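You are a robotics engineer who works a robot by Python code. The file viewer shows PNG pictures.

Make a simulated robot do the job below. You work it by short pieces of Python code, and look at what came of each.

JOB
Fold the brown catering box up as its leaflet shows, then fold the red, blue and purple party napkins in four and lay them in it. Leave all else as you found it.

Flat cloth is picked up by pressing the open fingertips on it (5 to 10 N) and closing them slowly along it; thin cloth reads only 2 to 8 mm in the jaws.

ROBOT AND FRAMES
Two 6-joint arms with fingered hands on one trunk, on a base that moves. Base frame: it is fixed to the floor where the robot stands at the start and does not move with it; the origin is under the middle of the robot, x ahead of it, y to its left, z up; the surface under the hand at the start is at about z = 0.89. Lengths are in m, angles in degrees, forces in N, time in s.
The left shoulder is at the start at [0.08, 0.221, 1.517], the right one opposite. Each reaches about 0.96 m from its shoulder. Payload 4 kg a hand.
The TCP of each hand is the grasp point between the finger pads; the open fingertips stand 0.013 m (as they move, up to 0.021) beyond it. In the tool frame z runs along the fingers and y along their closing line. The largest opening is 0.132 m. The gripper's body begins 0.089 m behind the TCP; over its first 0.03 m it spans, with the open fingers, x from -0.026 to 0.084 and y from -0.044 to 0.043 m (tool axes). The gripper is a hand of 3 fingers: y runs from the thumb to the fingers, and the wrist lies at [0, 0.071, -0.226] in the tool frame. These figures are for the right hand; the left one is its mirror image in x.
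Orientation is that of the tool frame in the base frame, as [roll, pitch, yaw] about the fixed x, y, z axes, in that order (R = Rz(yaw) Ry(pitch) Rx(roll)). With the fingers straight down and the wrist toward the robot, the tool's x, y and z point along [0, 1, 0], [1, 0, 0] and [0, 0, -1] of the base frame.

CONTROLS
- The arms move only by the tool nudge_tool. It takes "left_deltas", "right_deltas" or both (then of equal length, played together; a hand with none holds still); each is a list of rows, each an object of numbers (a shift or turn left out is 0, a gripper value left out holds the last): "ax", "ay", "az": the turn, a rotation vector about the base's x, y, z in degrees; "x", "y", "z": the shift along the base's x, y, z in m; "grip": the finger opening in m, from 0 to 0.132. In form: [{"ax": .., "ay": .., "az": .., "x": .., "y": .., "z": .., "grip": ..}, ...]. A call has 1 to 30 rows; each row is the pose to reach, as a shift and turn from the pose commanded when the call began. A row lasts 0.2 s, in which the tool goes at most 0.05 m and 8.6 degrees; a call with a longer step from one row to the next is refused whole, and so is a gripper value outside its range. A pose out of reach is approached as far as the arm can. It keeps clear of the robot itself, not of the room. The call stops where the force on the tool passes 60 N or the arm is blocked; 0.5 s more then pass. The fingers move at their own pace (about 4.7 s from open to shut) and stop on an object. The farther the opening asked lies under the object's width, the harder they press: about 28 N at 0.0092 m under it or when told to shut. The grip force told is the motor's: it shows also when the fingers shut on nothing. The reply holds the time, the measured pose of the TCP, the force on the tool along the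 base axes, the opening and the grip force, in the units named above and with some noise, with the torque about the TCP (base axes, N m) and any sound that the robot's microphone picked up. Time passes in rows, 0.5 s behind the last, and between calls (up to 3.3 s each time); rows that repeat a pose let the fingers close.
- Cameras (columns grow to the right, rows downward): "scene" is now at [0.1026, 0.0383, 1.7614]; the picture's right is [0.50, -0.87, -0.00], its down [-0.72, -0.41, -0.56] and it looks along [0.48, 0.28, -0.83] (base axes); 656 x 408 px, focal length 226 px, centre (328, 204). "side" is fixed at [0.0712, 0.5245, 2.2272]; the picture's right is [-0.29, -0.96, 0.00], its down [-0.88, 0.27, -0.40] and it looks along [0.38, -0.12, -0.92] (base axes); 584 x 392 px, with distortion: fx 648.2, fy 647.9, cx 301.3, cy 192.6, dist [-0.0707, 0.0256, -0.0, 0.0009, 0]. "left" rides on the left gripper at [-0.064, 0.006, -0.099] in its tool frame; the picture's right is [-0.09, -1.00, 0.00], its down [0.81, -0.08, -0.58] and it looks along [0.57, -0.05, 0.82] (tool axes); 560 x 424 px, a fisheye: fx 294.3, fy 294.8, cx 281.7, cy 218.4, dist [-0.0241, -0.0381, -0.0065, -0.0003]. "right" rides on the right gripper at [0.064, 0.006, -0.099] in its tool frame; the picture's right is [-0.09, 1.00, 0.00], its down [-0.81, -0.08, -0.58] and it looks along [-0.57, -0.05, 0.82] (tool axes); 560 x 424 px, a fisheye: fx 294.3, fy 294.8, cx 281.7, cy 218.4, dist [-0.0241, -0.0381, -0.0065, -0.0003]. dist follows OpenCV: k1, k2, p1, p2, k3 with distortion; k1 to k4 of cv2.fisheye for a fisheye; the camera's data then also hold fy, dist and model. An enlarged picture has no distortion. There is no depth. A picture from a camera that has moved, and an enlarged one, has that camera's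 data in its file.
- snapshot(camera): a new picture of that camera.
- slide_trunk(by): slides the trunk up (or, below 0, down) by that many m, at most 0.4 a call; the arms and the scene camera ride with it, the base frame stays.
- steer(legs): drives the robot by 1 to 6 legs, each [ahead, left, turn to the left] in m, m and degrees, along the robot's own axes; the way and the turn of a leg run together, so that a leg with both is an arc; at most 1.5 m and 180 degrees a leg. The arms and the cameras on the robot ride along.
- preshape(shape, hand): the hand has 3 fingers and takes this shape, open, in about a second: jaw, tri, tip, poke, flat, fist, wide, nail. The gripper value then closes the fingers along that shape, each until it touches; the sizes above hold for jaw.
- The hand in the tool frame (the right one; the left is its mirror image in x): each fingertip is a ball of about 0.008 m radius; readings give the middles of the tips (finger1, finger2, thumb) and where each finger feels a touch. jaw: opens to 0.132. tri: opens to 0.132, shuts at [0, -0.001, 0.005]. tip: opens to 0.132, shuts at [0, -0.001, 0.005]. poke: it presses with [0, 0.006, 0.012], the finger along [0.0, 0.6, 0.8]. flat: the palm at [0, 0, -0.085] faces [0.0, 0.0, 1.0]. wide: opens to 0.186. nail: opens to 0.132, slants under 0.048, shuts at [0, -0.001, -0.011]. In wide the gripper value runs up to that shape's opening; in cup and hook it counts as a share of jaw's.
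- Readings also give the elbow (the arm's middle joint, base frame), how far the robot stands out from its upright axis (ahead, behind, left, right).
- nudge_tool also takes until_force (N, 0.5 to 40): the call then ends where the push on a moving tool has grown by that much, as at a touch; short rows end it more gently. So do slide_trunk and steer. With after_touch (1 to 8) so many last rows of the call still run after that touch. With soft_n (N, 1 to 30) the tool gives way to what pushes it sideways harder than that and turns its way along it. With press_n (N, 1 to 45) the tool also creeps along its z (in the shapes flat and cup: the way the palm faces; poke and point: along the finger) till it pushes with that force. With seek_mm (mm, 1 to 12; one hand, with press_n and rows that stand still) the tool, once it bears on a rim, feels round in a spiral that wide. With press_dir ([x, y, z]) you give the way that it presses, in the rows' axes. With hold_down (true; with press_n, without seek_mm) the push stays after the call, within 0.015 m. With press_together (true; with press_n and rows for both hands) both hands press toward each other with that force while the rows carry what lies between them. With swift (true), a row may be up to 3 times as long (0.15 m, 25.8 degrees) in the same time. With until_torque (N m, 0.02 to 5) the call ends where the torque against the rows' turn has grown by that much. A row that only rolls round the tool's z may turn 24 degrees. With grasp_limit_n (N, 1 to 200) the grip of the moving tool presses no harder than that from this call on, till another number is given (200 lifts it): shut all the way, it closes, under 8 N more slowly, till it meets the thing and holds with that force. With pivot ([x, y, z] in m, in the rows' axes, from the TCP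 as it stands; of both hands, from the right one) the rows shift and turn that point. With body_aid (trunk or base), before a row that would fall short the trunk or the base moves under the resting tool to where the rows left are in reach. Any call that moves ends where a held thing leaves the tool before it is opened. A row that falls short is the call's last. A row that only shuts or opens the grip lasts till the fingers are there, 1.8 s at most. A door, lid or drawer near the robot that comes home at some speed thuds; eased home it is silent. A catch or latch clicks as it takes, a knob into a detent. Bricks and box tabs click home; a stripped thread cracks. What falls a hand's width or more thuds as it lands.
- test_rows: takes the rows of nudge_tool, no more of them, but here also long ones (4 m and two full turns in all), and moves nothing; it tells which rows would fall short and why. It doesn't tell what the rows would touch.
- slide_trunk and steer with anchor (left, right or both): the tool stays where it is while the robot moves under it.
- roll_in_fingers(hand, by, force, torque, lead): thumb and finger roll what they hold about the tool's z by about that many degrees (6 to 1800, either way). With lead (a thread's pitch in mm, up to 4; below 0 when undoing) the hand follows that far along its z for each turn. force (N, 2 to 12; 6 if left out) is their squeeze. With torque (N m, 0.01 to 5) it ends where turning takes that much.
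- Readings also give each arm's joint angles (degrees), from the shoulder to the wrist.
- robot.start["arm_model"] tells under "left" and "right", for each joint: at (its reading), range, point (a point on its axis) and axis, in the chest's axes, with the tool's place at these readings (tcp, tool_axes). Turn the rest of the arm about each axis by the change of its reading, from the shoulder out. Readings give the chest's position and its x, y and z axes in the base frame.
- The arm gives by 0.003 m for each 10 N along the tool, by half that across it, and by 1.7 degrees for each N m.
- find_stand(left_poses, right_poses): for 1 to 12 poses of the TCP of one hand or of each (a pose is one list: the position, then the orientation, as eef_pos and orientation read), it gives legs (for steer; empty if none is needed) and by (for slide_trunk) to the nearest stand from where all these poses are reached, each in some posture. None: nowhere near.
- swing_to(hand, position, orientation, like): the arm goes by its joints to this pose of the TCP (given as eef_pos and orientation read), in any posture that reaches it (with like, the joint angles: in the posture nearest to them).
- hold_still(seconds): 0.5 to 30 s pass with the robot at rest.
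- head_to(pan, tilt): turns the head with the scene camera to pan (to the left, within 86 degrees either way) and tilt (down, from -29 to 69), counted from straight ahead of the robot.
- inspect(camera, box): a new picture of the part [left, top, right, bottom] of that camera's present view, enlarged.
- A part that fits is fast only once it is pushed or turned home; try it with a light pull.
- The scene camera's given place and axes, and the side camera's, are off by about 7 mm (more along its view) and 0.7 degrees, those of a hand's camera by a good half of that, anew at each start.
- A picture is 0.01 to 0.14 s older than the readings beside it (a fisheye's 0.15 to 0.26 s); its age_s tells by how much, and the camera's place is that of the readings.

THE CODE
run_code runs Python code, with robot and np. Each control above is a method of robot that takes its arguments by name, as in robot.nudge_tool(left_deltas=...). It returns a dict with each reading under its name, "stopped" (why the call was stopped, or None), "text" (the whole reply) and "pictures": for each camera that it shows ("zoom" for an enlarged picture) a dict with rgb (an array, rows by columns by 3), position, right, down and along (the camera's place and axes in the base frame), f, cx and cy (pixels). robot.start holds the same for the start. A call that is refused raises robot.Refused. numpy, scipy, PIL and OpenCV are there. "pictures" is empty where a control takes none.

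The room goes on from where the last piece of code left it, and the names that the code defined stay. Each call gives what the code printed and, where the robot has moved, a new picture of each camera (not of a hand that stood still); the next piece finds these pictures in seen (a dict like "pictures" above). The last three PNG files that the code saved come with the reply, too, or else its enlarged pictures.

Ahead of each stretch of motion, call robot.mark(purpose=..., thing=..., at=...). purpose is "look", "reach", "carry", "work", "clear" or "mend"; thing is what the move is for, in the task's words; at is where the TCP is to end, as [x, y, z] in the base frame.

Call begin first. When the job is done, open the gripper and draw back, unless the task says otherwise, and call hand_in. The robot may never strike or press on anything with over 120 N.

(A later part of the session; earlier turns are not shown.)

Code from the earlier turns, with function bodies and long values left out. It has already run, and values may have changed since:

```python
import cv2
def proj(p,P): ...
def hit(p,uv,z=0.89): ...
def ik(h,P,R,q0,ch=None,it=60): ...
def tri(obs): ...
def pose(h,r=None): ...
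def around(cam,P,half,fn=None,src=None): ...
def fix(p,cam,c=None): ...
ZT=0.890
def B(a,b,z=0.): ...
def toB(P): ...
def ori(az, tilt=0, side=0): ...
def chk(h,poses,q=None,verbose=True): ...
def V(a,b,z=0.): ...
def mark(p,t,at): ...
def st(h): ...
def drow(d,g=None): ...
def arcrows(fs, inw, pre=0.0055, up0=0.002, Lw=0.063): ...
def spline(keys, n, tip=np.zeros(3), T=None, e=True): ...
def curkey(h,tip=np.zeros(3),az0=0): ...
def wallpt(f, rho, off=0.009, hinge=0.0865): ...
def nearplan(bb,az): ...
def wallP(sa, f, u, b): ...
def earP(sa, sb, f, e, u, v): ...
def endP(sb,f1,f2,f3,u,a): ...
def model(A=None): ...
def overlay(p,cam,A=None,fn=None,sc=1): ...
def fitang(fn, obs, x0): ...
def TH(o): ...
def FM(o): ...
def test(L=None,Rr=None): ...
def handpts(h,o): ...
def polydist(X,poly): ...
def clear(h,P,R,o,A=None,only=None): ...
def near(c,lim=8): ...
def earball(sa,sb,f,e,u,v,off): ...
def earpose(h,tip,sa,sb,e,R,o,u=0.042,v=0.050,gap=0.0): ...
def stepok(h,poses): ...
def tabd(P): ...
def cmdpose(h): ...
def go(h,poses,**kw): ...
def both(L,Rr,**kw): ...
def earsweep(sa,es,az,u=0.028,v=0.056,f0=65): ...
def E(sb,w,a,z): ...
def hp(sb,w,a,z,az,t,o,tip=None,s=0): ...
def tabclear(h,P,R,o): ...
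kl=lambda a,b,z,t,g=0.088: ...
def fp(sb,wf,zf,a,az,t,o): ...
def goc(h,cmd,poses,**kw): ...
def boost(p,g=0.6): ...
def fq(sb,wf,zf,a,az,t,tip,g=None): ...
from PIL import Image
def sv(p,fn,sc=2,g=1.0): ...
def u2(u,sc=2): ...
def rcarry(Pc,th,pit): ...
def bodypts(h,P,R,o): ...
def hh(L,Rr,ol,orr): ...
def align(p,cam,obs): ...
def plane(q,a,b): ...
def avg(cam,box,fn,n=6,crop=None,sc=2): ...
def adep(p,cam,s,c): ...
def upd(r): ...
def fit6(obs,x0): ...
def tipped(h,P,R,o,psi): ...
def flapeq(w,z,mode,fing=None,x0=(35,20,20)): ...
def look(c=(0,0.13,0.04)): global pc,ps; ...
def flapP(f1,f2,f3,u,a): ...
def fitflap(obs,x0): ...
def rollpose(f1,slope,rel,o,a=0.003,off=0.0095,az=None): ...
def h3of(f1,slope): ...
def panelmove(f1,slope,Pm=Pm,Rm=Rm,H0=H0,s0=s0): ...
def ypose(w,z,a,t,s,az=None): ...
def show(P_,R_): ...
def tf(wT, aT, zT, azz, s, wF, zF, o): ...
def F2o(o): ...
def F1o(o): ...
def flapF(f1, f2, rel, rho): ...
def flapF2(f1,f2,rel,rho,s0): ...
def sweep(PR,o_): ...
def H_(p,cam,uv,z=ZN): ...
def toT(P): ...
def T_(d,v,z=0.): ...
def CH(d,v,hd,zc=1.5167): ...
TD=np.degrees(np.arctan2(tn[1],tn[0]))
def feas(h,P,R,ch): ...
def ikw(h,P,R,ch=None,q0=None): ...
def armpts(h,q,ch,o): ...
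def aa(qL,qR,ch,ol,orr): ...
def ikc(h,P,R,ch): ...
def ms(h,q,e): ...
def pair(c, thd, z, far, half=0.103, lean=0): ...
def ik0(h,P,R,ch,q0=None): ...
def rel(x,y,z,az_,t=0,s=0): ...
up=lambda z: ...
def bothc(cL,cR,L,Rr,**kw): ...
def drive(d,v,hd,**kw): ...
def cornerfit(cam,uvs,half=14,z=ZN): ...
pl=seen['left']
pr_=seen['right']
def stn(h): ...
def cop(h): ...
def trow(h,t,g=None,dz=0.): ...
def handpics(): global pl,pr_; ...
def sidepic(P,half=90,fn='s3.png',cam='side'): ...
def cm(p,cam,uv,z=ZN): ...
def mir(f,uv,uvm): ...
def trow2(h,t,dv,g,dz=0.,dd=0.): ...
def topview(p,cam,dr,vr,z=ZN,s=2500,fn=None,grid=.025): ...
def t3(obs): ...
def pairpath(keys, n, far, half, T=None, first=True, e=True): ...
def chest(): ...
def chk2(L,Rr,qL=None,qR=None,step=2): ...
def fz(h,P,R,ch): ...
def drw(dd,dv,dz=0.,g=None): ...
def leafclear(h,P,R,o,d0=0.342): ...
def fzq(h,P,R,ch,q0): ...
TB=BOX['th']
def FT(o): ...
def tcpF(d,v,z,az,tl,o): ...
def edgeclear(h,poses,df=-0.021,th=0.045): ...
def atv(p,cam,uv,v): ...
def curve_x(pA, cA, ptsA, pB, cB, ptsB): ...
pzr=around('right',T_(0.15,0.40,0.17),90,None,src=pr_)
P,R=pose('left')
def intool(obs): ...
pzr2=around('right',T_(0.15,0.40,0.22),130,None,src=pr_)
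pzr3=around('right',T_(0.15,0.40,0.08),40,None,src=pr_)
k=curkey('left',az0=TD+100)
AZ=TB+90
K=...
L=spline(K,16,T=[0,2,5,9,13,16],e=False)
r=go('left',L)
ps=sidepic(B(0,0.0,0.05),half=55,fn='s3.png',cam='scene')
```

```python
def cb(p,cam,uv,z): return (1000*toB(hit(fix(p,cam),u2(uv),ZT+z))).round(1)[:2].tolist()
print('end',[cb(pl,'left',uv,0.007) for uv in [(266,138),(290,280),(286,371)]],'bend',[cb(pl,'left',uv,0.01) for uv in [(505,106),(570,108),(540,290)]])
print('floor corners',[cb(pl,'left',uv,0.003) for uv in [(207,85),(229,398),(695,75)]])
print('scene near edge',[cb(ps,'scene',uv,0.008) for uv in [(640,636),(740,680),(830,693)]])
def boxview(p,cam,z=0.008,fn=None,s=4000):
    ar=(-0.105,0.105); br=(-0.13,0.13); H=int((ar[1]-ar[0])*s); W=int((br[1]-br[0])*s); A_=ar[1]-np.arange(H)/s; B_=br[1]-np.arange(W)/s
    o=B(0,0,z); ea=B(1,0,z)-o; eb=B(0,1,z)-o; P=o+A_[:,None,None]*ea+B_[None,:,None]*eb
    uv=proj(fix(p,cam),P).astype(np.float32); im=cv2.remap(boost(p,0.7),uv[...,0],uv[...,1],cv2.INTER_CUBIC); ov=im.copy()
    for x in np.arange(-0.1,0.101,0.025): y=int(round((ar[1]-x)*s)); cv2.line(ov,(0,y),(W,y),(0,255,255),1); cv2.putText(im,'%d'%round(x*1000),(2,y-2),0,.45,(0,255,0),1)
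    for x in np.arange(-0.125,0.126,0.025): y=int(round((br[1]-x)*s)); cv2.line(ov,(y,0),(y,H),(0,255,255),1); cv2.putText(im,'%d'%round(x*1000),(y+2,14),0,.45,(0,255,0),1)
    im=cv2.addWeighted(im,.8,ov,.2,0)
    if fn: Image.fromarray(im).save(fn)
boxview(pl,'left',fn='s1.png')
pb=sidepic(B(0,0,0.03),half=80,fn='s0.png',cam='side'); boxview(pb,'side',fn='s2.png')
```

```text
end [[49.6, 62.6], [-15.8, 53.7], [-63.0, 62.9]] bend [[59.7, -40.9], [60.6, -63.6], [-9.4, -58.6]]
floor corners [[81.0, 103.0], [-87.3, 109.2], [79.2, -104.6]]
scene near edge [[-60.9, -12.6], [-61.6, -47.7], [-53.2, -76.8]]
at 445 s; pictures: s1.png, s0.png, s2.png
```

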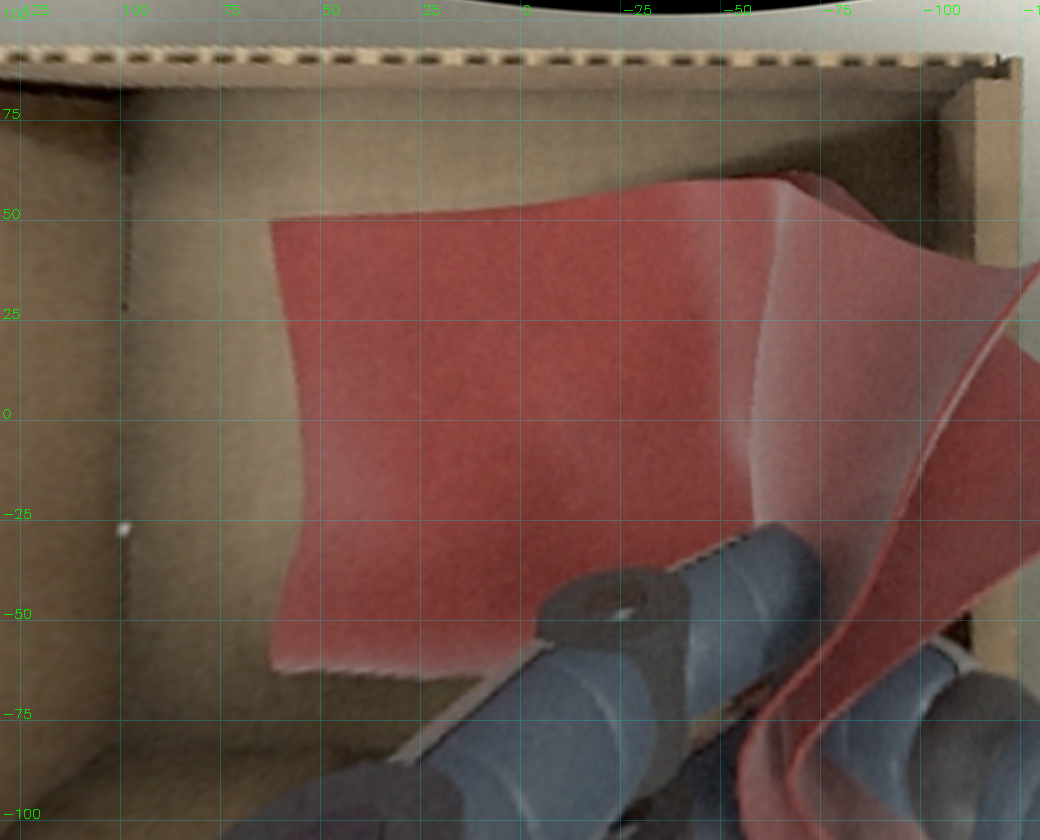

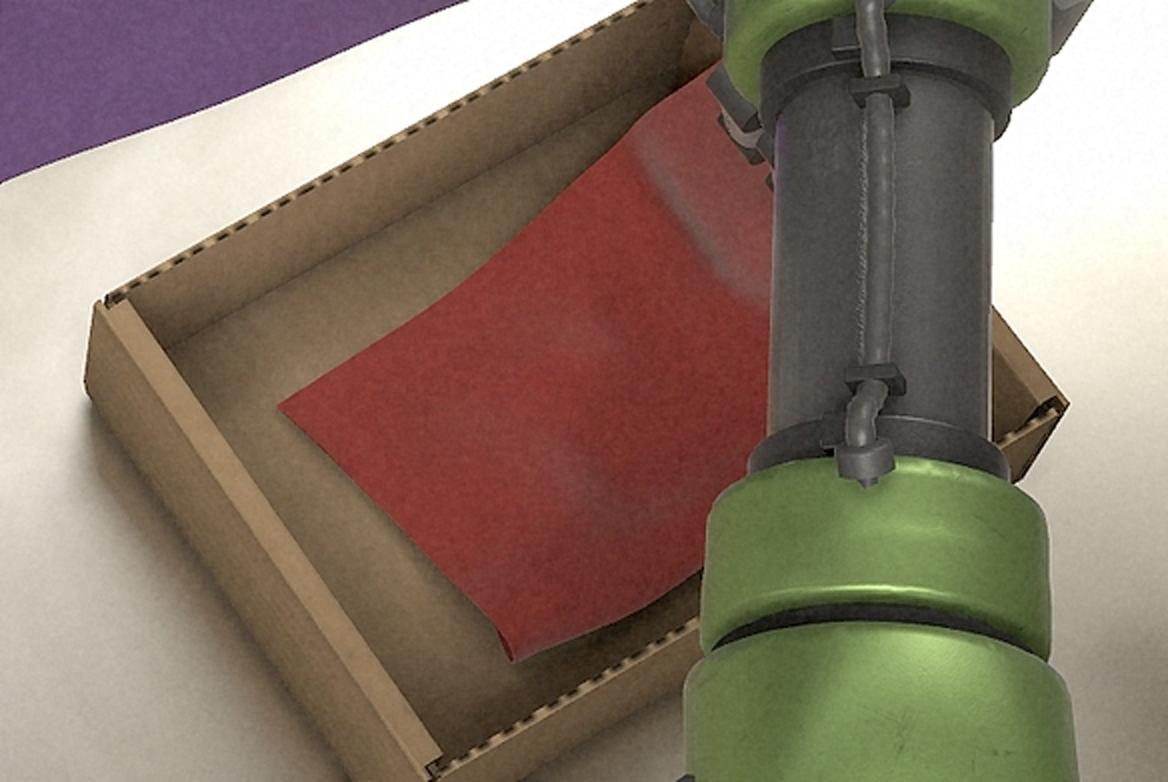

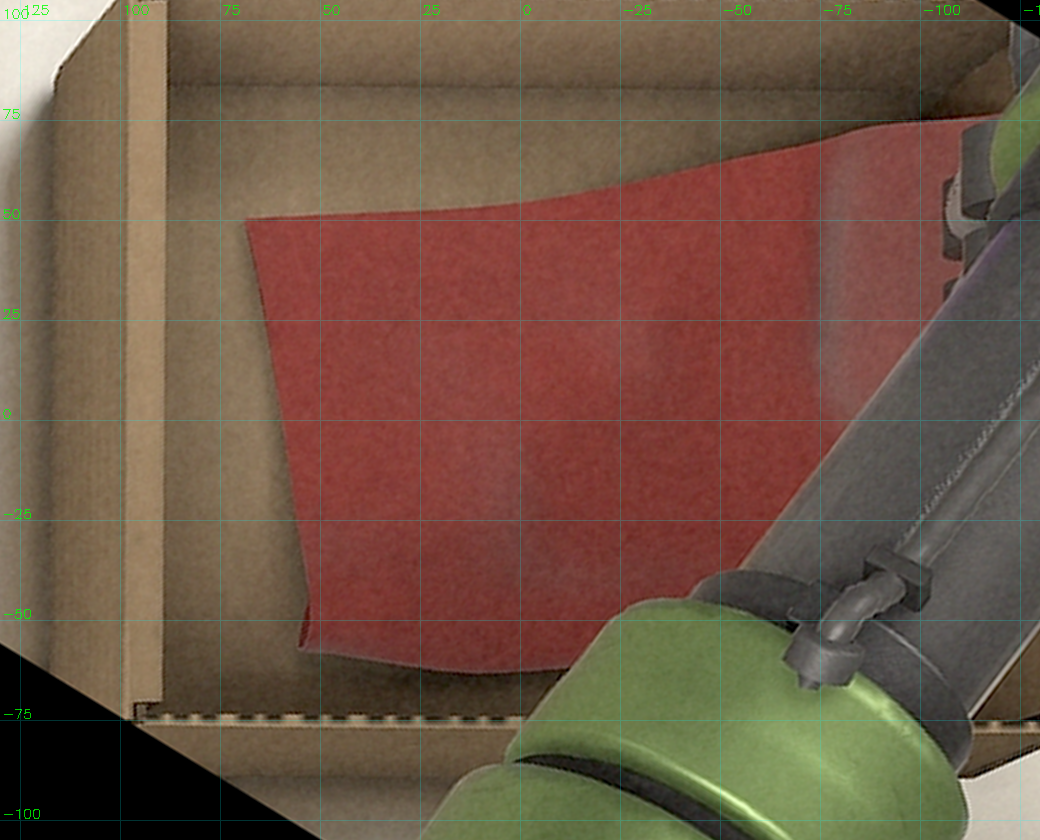

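```python
def wallclear(h,poses,o=0.0):
    out=[]
    for P,R,g in poses:
        X,rad,lab=bodypts(h,P,R,g if g is not None else o); Xb=np.array([toB(x) for x in X])
        dz=np.maximum(Xb[:,2]-0.068,0)
        dl=np.minimum(np.maximum(0.104-np.abs(Xb[:,1]),0),np.maximum(0.082-np.abs(Xb[:,0]),0))
        outside=np.hypot(np.maximum(np.abs(Xb[:,1])-0.118,0),np.maximum(np.abs(Xb[:,0])-0.09,0))
        dist=np.hypot(dl+outside,dz)-rad; i=dist.argmin(); out.append((round(dist[i]*1000),lab[i]))
    return out
k=curkey('left',az0=TD+100)
K=[k,(B(0.003,-0.056,0.116),AZ+1,0,0,None),(B(0.001,-0.024,0.103),AZ+2,8,0,None),(B(-0.001,0.008,0.074),AZ+3,12,0,None),(B(-0.002,0.029,0.046),AZ+4,9,0,None),(B(-0.003,0.039,0.032),AZ+4,5,0,None)]
L=spline(K,17,T=[0,3,7,11.5,15,17],e=False)
print(test(L),stepok('left',L)); print(wallclear('left',L))
mark('work','red napkin',L[-1][0])
r=go('left',L); stn('left')
handpics(); boxview(pl,'left',fn='s2.png',z=0.012)
ps=sidepic(B(0,0.0,0.03),half=50,fn='s3.png',cam='scene')
```

```text
left max step [0.01  2.856] 17
True True
[(41, 'th0.0'), (46, 'th0.0'), (51, 'th0.0'), (56, 'th0.0'), (60, 'th0.0'), (64, 'th0.4'), (67, 'f10.0'), (66, 'f10.0'), (64, 'f20.0'), (62, 'f20.0'), (56, 'f12.0'), (46, 'f12.0'), (37, 'f12.0'), (28, 'f12.0'), (20, 'f12.0'), (14, 'f12.0'), (10, 'f12.0')]
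  left t 448.9 None tcp [190.2  86.3  32.9] tips [[200.9, 93.6, 26.3], [177.5, 90.4, 25.0], [191.6, 79.2, 28.2]] 
     touch [] F [ 0.9 -1.   2.4] open 0.0 gf 4.7
at 449 s; pictures: scene, left, side, s1.png, s2.png, s3.png
```

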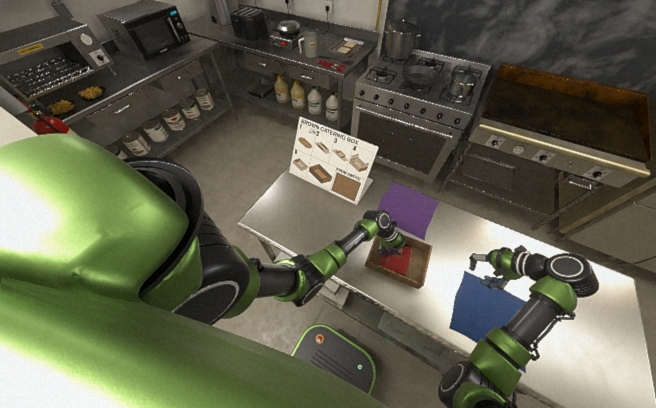

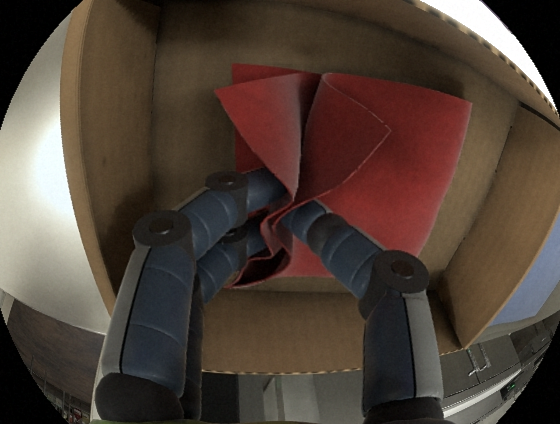

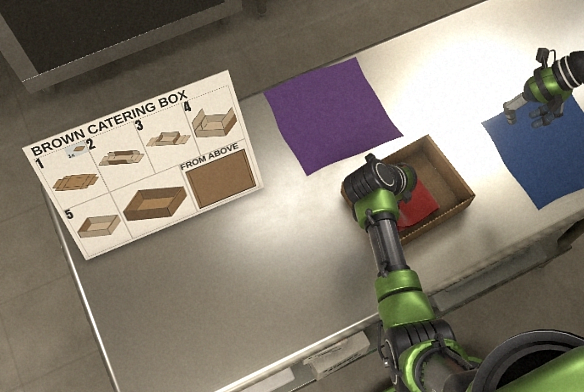

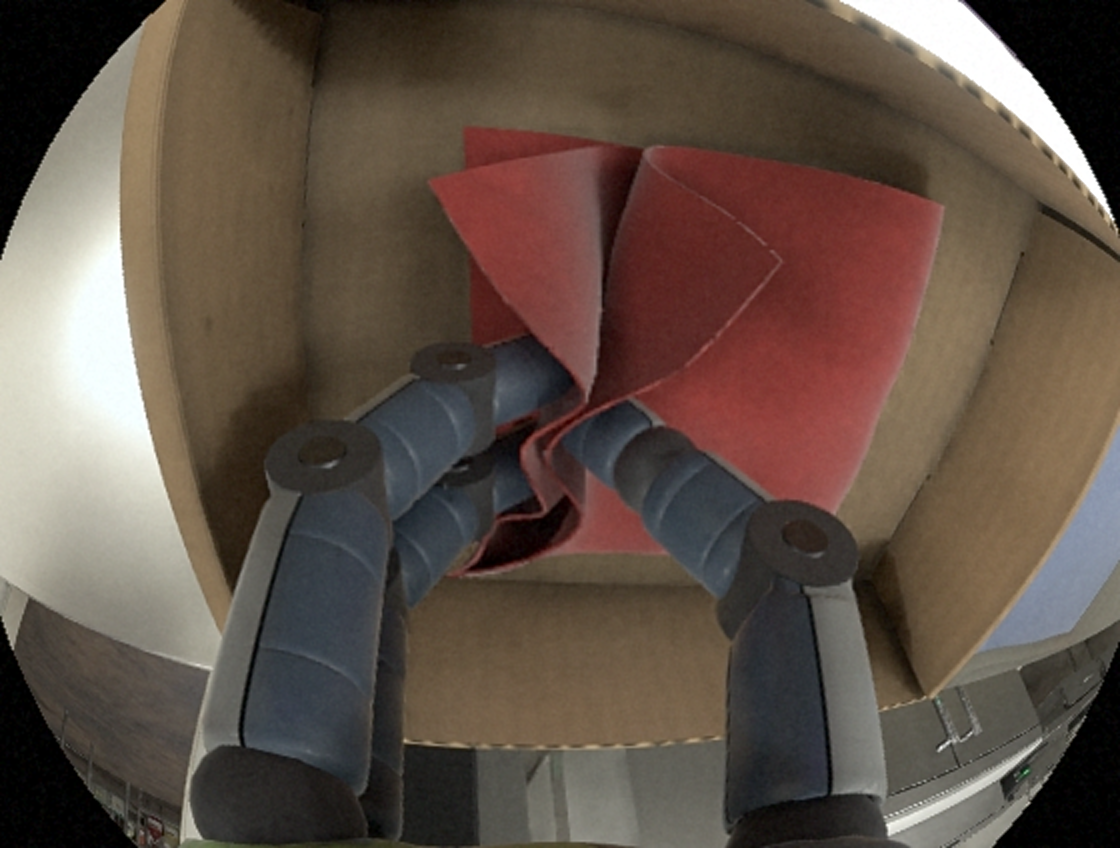

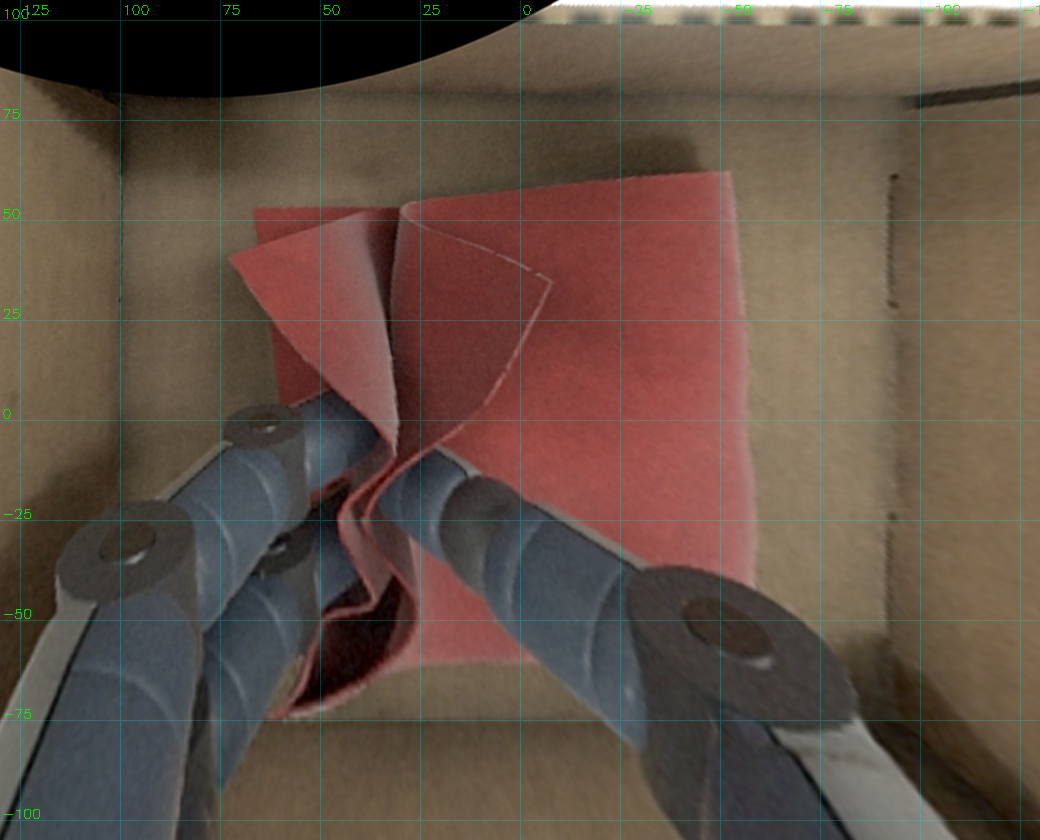

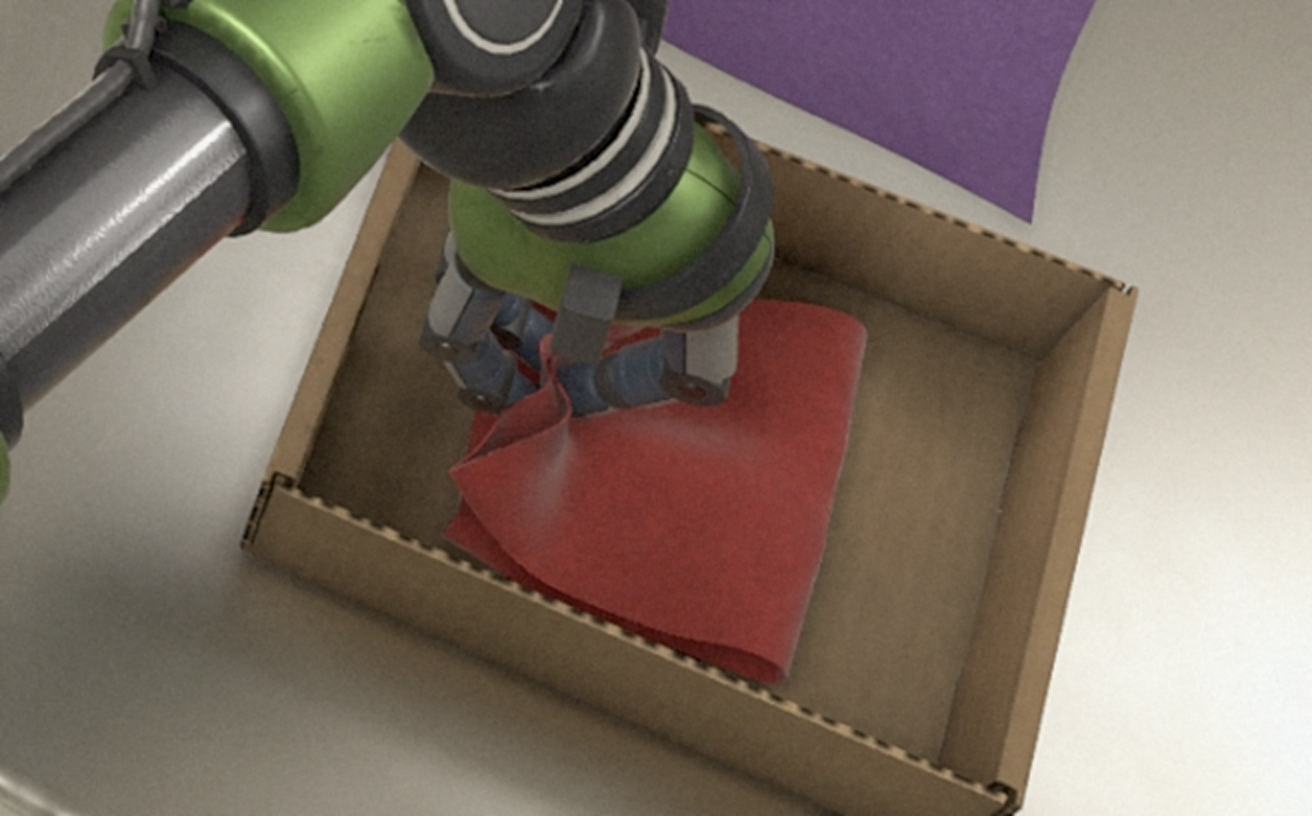

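```python
k=curkey('left',az0=TD+100)
L=[(B(-0.003,b,z),ori(AZ+4,tl),o) for b,z,tl,o in ((0.041,0.031,4,0.004),(0.0425,0.030,2,0.010),(0.043,0.030,0,0.016),(0.044,0.030,-3,0.022))]
print(wallclear('left',L))
mark('clear','red napkin',L[-1][0])
r=go('left',L); stn('left')
handpics(); boxview(pl,'left',fn='s2.png',z=0.012)
ps=sidepic(B(0,0.0,0.03),half=50,fn='s3.png',cam='scene')
```

```text
[(8, 'f12.0'), (7, 'f12.0'), (8, 'f12.0'), (9, 'f12.0')]
  left t 450.3 None tcp [190.1  89.5  30. ] tips [[199.1, 109.8, 25.9], [175.0, 105.9, 25.5], [193.5, 70.4, 25.1]] 
     touch [] F [ 0.6 -1.1  1.6] open 0.022 gf 0.0
at 450 s; pictures: scene, left, side, s1.png, s2.png, s3.png
```

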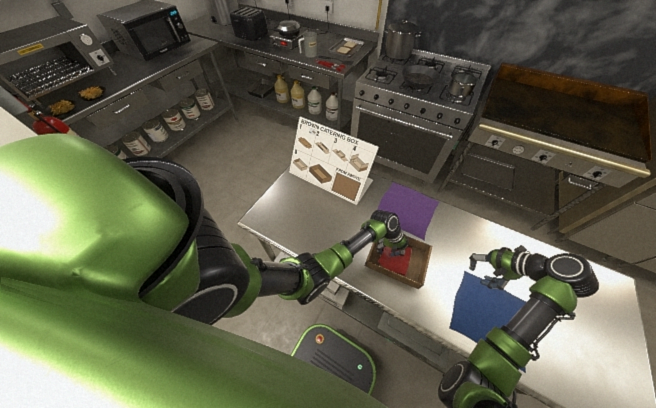

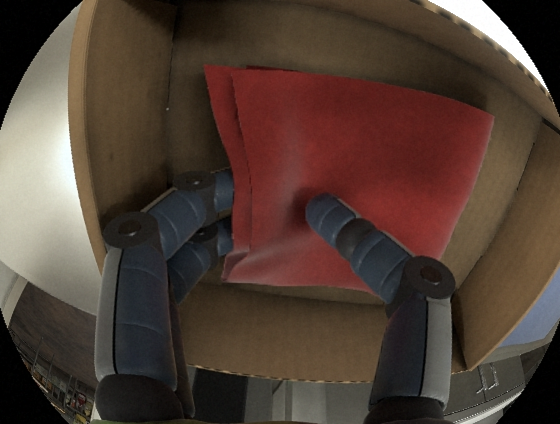

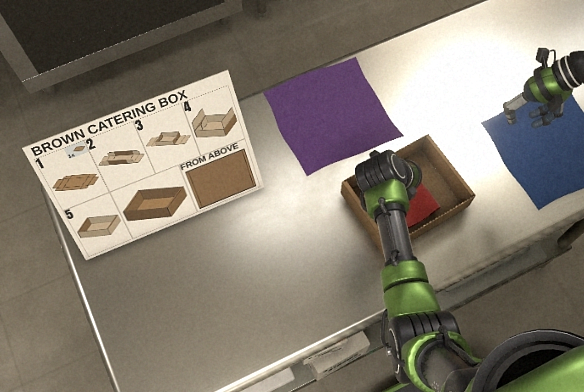

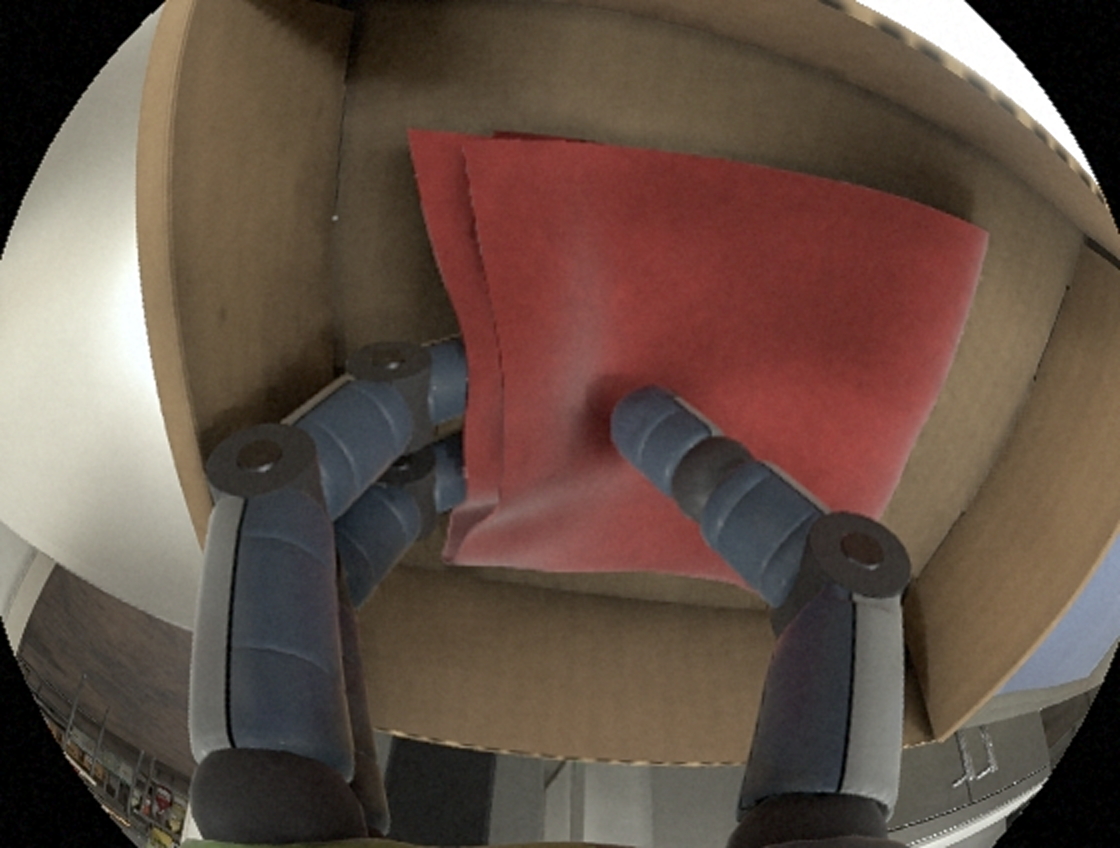

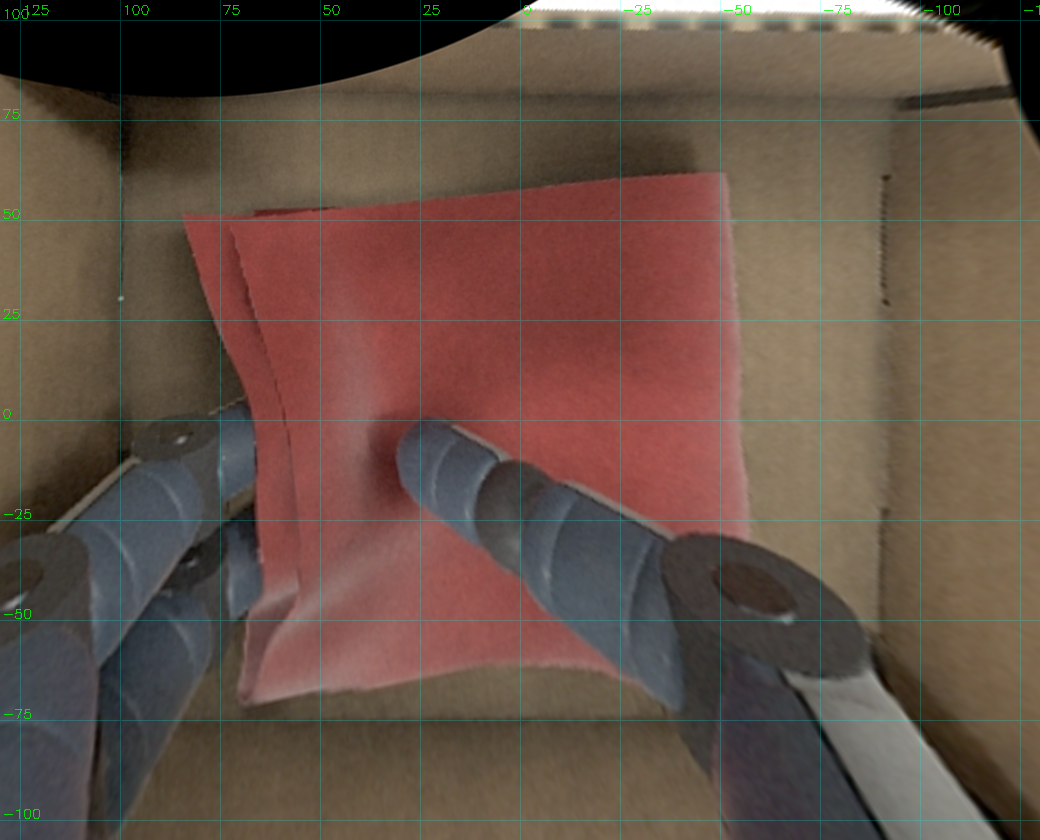

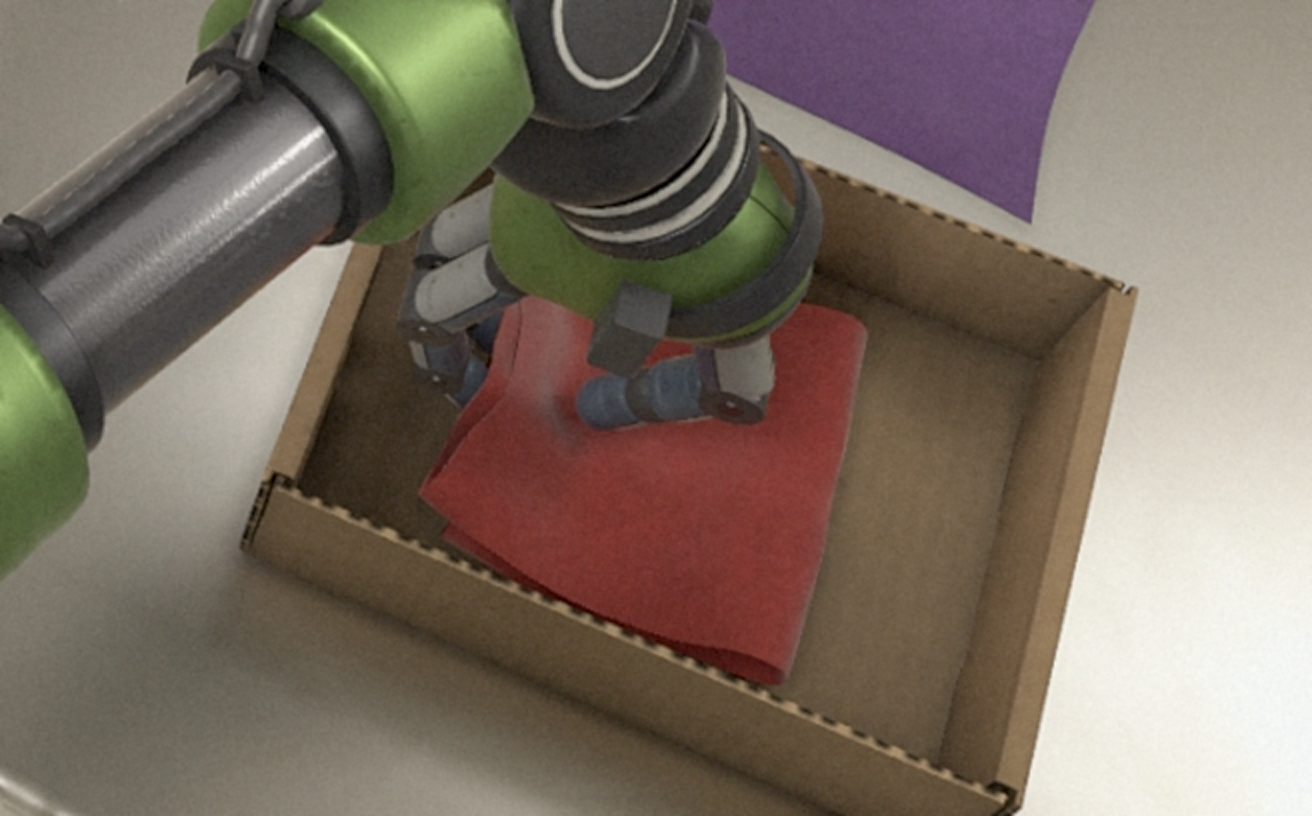

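```python
QS=[10,20,0,80,35,-80,100]
def pm(c,thd,z,far,lean,ch,half=0.083):
    pp=pair(c,thd,z,far,half,lean); qL,eL=ik('left',*pp['left'],QS,ch,200); qR,eR=ik('right',*pp['right'],QS,ch,200)
    return '%s/%s/%d'%(ms('left',qL,eL).strip(),ms('right',qR,eR).strip(),aa(qL,qR,ch,0.02,0.02)[0])
for zc in (1.583,1.517):
  for d0 in (-0.354,-0.39,-0.43):
    for v0 in (-0.20,-0.26,-0.32):
        ch=CH(d0,v0,8.5,zc)
        print(zc,d0,v0,[pm(c,0,z,'left',ln,ch) for c,z,ln in (((0.165,-0.342),0.014,0),((0.12,-0.36),0.145,3),((0.08,-0.39),0.14,5),((0.08,-0.32),0.085,18),((0.08,-0.25),0.022,30),((0.08,-0.21),0.056,26))])
```

```text
1.583 -0.354 -0.2 ['NO(elbow)/31/30', '44/12/45', '46/10/45', '48/26/45', '43/35/45', '37/32/45']
1.583 -0.354 -0.26 ['NO(elbow)/37/39', '38/18/45', '40/17/45', '42/29/45', '36/37/40', '30/34/34']
1.583 -0.354 -0.32 ['22(elbow)/42/45', '32/24/45', '35/23/45', '35/31/45', '29/32/20', '23/29/12']
1.583 -0.39 -0.2 ['NO(elbow)/31/20', '46/12/45', '48/10/45', '49/25/45', '32/35/45', '38/32/45']
1.583 -0.39 -0.26 ['NO(elbow)/37/27', '40/18/45', '42/16/45', '42/28/45', '36/37/41', '31/34/34']
1.583 -0.39 -0.32 ['NO(elbow)/42/33', '34/23/45', '36/22/45', '36/31/45', '31/35/23', '25/33/14']
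1.583 -0.43 -0.2 ['NO(elbow)/32/13', '27(elbow)/13/45', '40/10/45', '40/24/45', 'NO(elbow)/36/38', '37/32/45']
1.583 -0.43 -0.26 ['NO(elbow)/37/17', '43/18/45', '44/16/45', '43/27/45', 'NO(elbow)/38/41', '33/35/35']
1.583 -0.43 -0.32 ['NO(elbow)/43/17', '37/23/45', '38/21/45', '37/30/45', 'NO(elbow)/39/34', '28/37/18']
1.517 -0.354 -0.2 ['22(elbow)/22/45', '35/3/45', '38/1/45', '42/15/45', '39/24/45', '33/21/45']
1.517 -0.354 -0.26 ['41/28/45', '29/9/45', '32/8/45', '36/18/45', '32/26/40', '25/23/28']
1.517 -0.354 -0.32 ['42/34/45', '24/15/45', '27/13/45', '29/21/45', '24/28/18', '18/26/5']
1.517 -0.39 -0.2 ['NO(elbow)/22/33', '37/3/45', '39/1/45', '42/14/45', '39/24/45', '33/21/45']
1.517 -0.39 -0.26 ['NO(elbow)/28/45', '31/9/45', '33/7/45', '36/17/45', '32/26/40', '26/24/29']
1.517 -0.39 -0.32 ['34/33/45', '26/14/45', '28/12/45', '30/20/45', '25/28/20', '20/27/8']
1.517 -0.43 -0.2 ['NO(elbow)/23/19', '41/4/45', '42/1/45', '43/14/45', '40/24/45', '34/22/45']
1.517 -0.43 -0.26 ['NO(elbow)/28/27', '34/9/45', '35/7/45', '37/17/45', '33/27/38', '27/24/30']
1.517 -0.43 -0.32 ['NO(elbow)/34/36', '28/14/45', '30/12/45', '31/20/45', '27/30/19', '22/28/12']
at 450 s; pictures: none, as the robot has not moved
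```

```python
o=0.024; ft=FT(o)
kL=curkey('left',ft,az0=TD+100); print((1000*toB(kL[0])).round(1),kL[1:4])
L=spline([kL,(B(-0.004,0.072,0.035),AZ+4,-11,0,o),(B(-0.004,0.079,0.048),AZ+4,-16,0,o),(B(-0.002,0.078,0.085),AZ+3,-12,0,o)],8,tip=ft,T=[0,2.5,5,8],e=False)
P1,R1,_=L[-1]
L+=spline([(P1,AZ+3,-12,0,o),(T_(0.21,0.075,0.122),AZ-1,-6,0,0.034),(T_(0.248,0.012,0.13),TD+90,0,0,0.034)],8,T=[0,3,8],e=False)
kR=curkey('right',az0=TD-100)
Rr=spline([kR,(T_(0.12,-0.10,0.17),TD-100,2,0,0.034),(T_(0.082,0.012,0.13),TD-90,0,0,0.034)],16,T=[0,9,16])
print(wallclear('left',L)); print(test(L,Rr),stepok('left',L),stepok('right',Rr)); chk2(L,Rr,step=1)
print([(1000*toB(P+R@np.array([0,-0.02,0.004]))).round(0)[1:].tolist() for P,R,g in L[:8]])
```

```text
[-3.8 63.6 25.9] (np.float64(108.29545902888681), np.float64(-2.5999960372541313), np.float64(0.10010304889319371))
[(10, 'f11.8'), (10, 'f11.6'), (9, 'f11.4'), (8, 'f11.2'), (7, 'f11.0'), (10, 'f10.8'), (15, 'f10.4'), (23, 'f10.0'), (37, 'f10.0'), (53, 'f10.0'), (65, 'f20.0'), (63, 'f10.0'), (61, 'f10.0'), (58, 'f10.0'), (55, 'f10.0'), (52, 'f10.0')]
left max step [0.019 3.81 ] 16
right max step [0.02  1.708] 16
True True True
left bad [] min margin 33.8 end [-23.  31.  60.  38. -76. 108.]
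right bad [] min margin 10.9 end [-13.  -2. 105.  39. -92. 108.]
[(189, 'ball', 'th2.0'), (177, 'ball', 'th2.0'), (165, 'ball', 'th2.0'), (152, 'ball', 'th2.0'), (139, 'ball', 'th2.0'), (125, 'ball', 'th2.0'), (114, 'ball', 'th2.0'), (107, 'palm', 'th2.0'), (93, 'palm', 'th2.0'), (86, 'palm', 'th2.0'), (84, 'palm', 'th2.2'), (63, 'palm', 'cam'), (45, 'palm', 'cam'), (37, 'palm', 'cam'), (39, 'palm', 'cam'), (45, 'ball', 'cam')]
[[27.0, 26.0], [31.0, 27.0], [35.0, 30.0], [38.0, 33.0], [40.0, 38.0], [40.0, 47.0], [40.0, 61.0], [39.0, 78.0]]
at 450 s; pictures: scene, side
```

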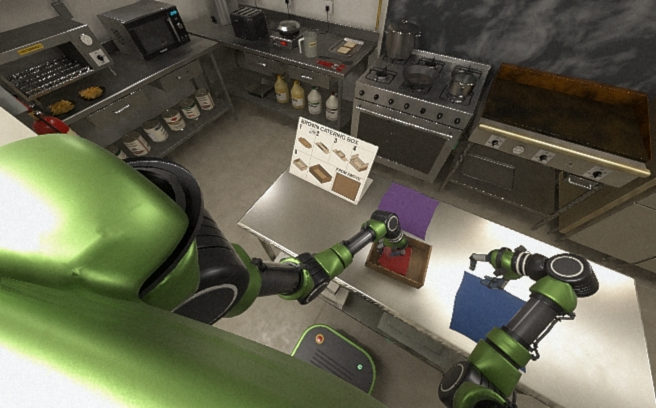

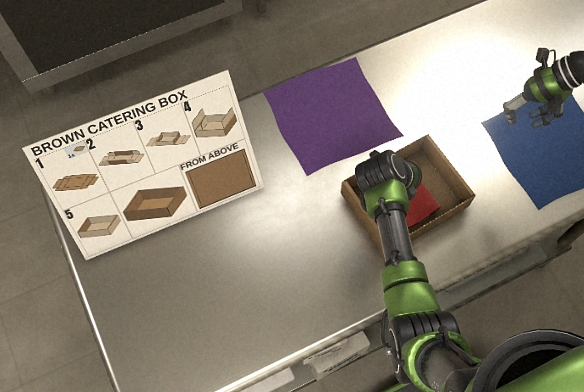

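```python
L=spline([kL,(B(-0.004,0.072,0.037),AZ+4,-10,0,o),(B(-0.004,0.080,0.050),AZ+4,-15,0,o),(B(-0.002,0.079,0.082),AZ+3,-12,0,o)],7,tip=ft,T=[0,2.5,4.7,7],e=False)
print(wallclear('left',L))
mark('clear','red napkin',L[-1][0])
r=go('left',L); stn('left')
handpics(); boxview(pl,'left',fn='s2.png',z=0.012)
ps=sidepic(B(0,0.0,0.03),half=50,fn='s3.png',cam='scene')
```

```text
[(10, 'f11.8'), (10, 'f11.6'), (9, 'f11.2'), (6, 'f11.0'), (7, 'f11.0'), (13, 'f10.4'), (20, 'f10.0')]
  left t 452.3 None tcp [189.1 105.   82.2] tips [[198.3, 127.4, 81.6], [173.9, 123.8, 81.7], [192.5, 85.6, 73.8]] 
     touch [] F [ 0.3 -0.5  1. ] open 0.0238 gf 0.0
at 452 s; pictures: scene, left, side, s1.png, s2.png, s3.png
```

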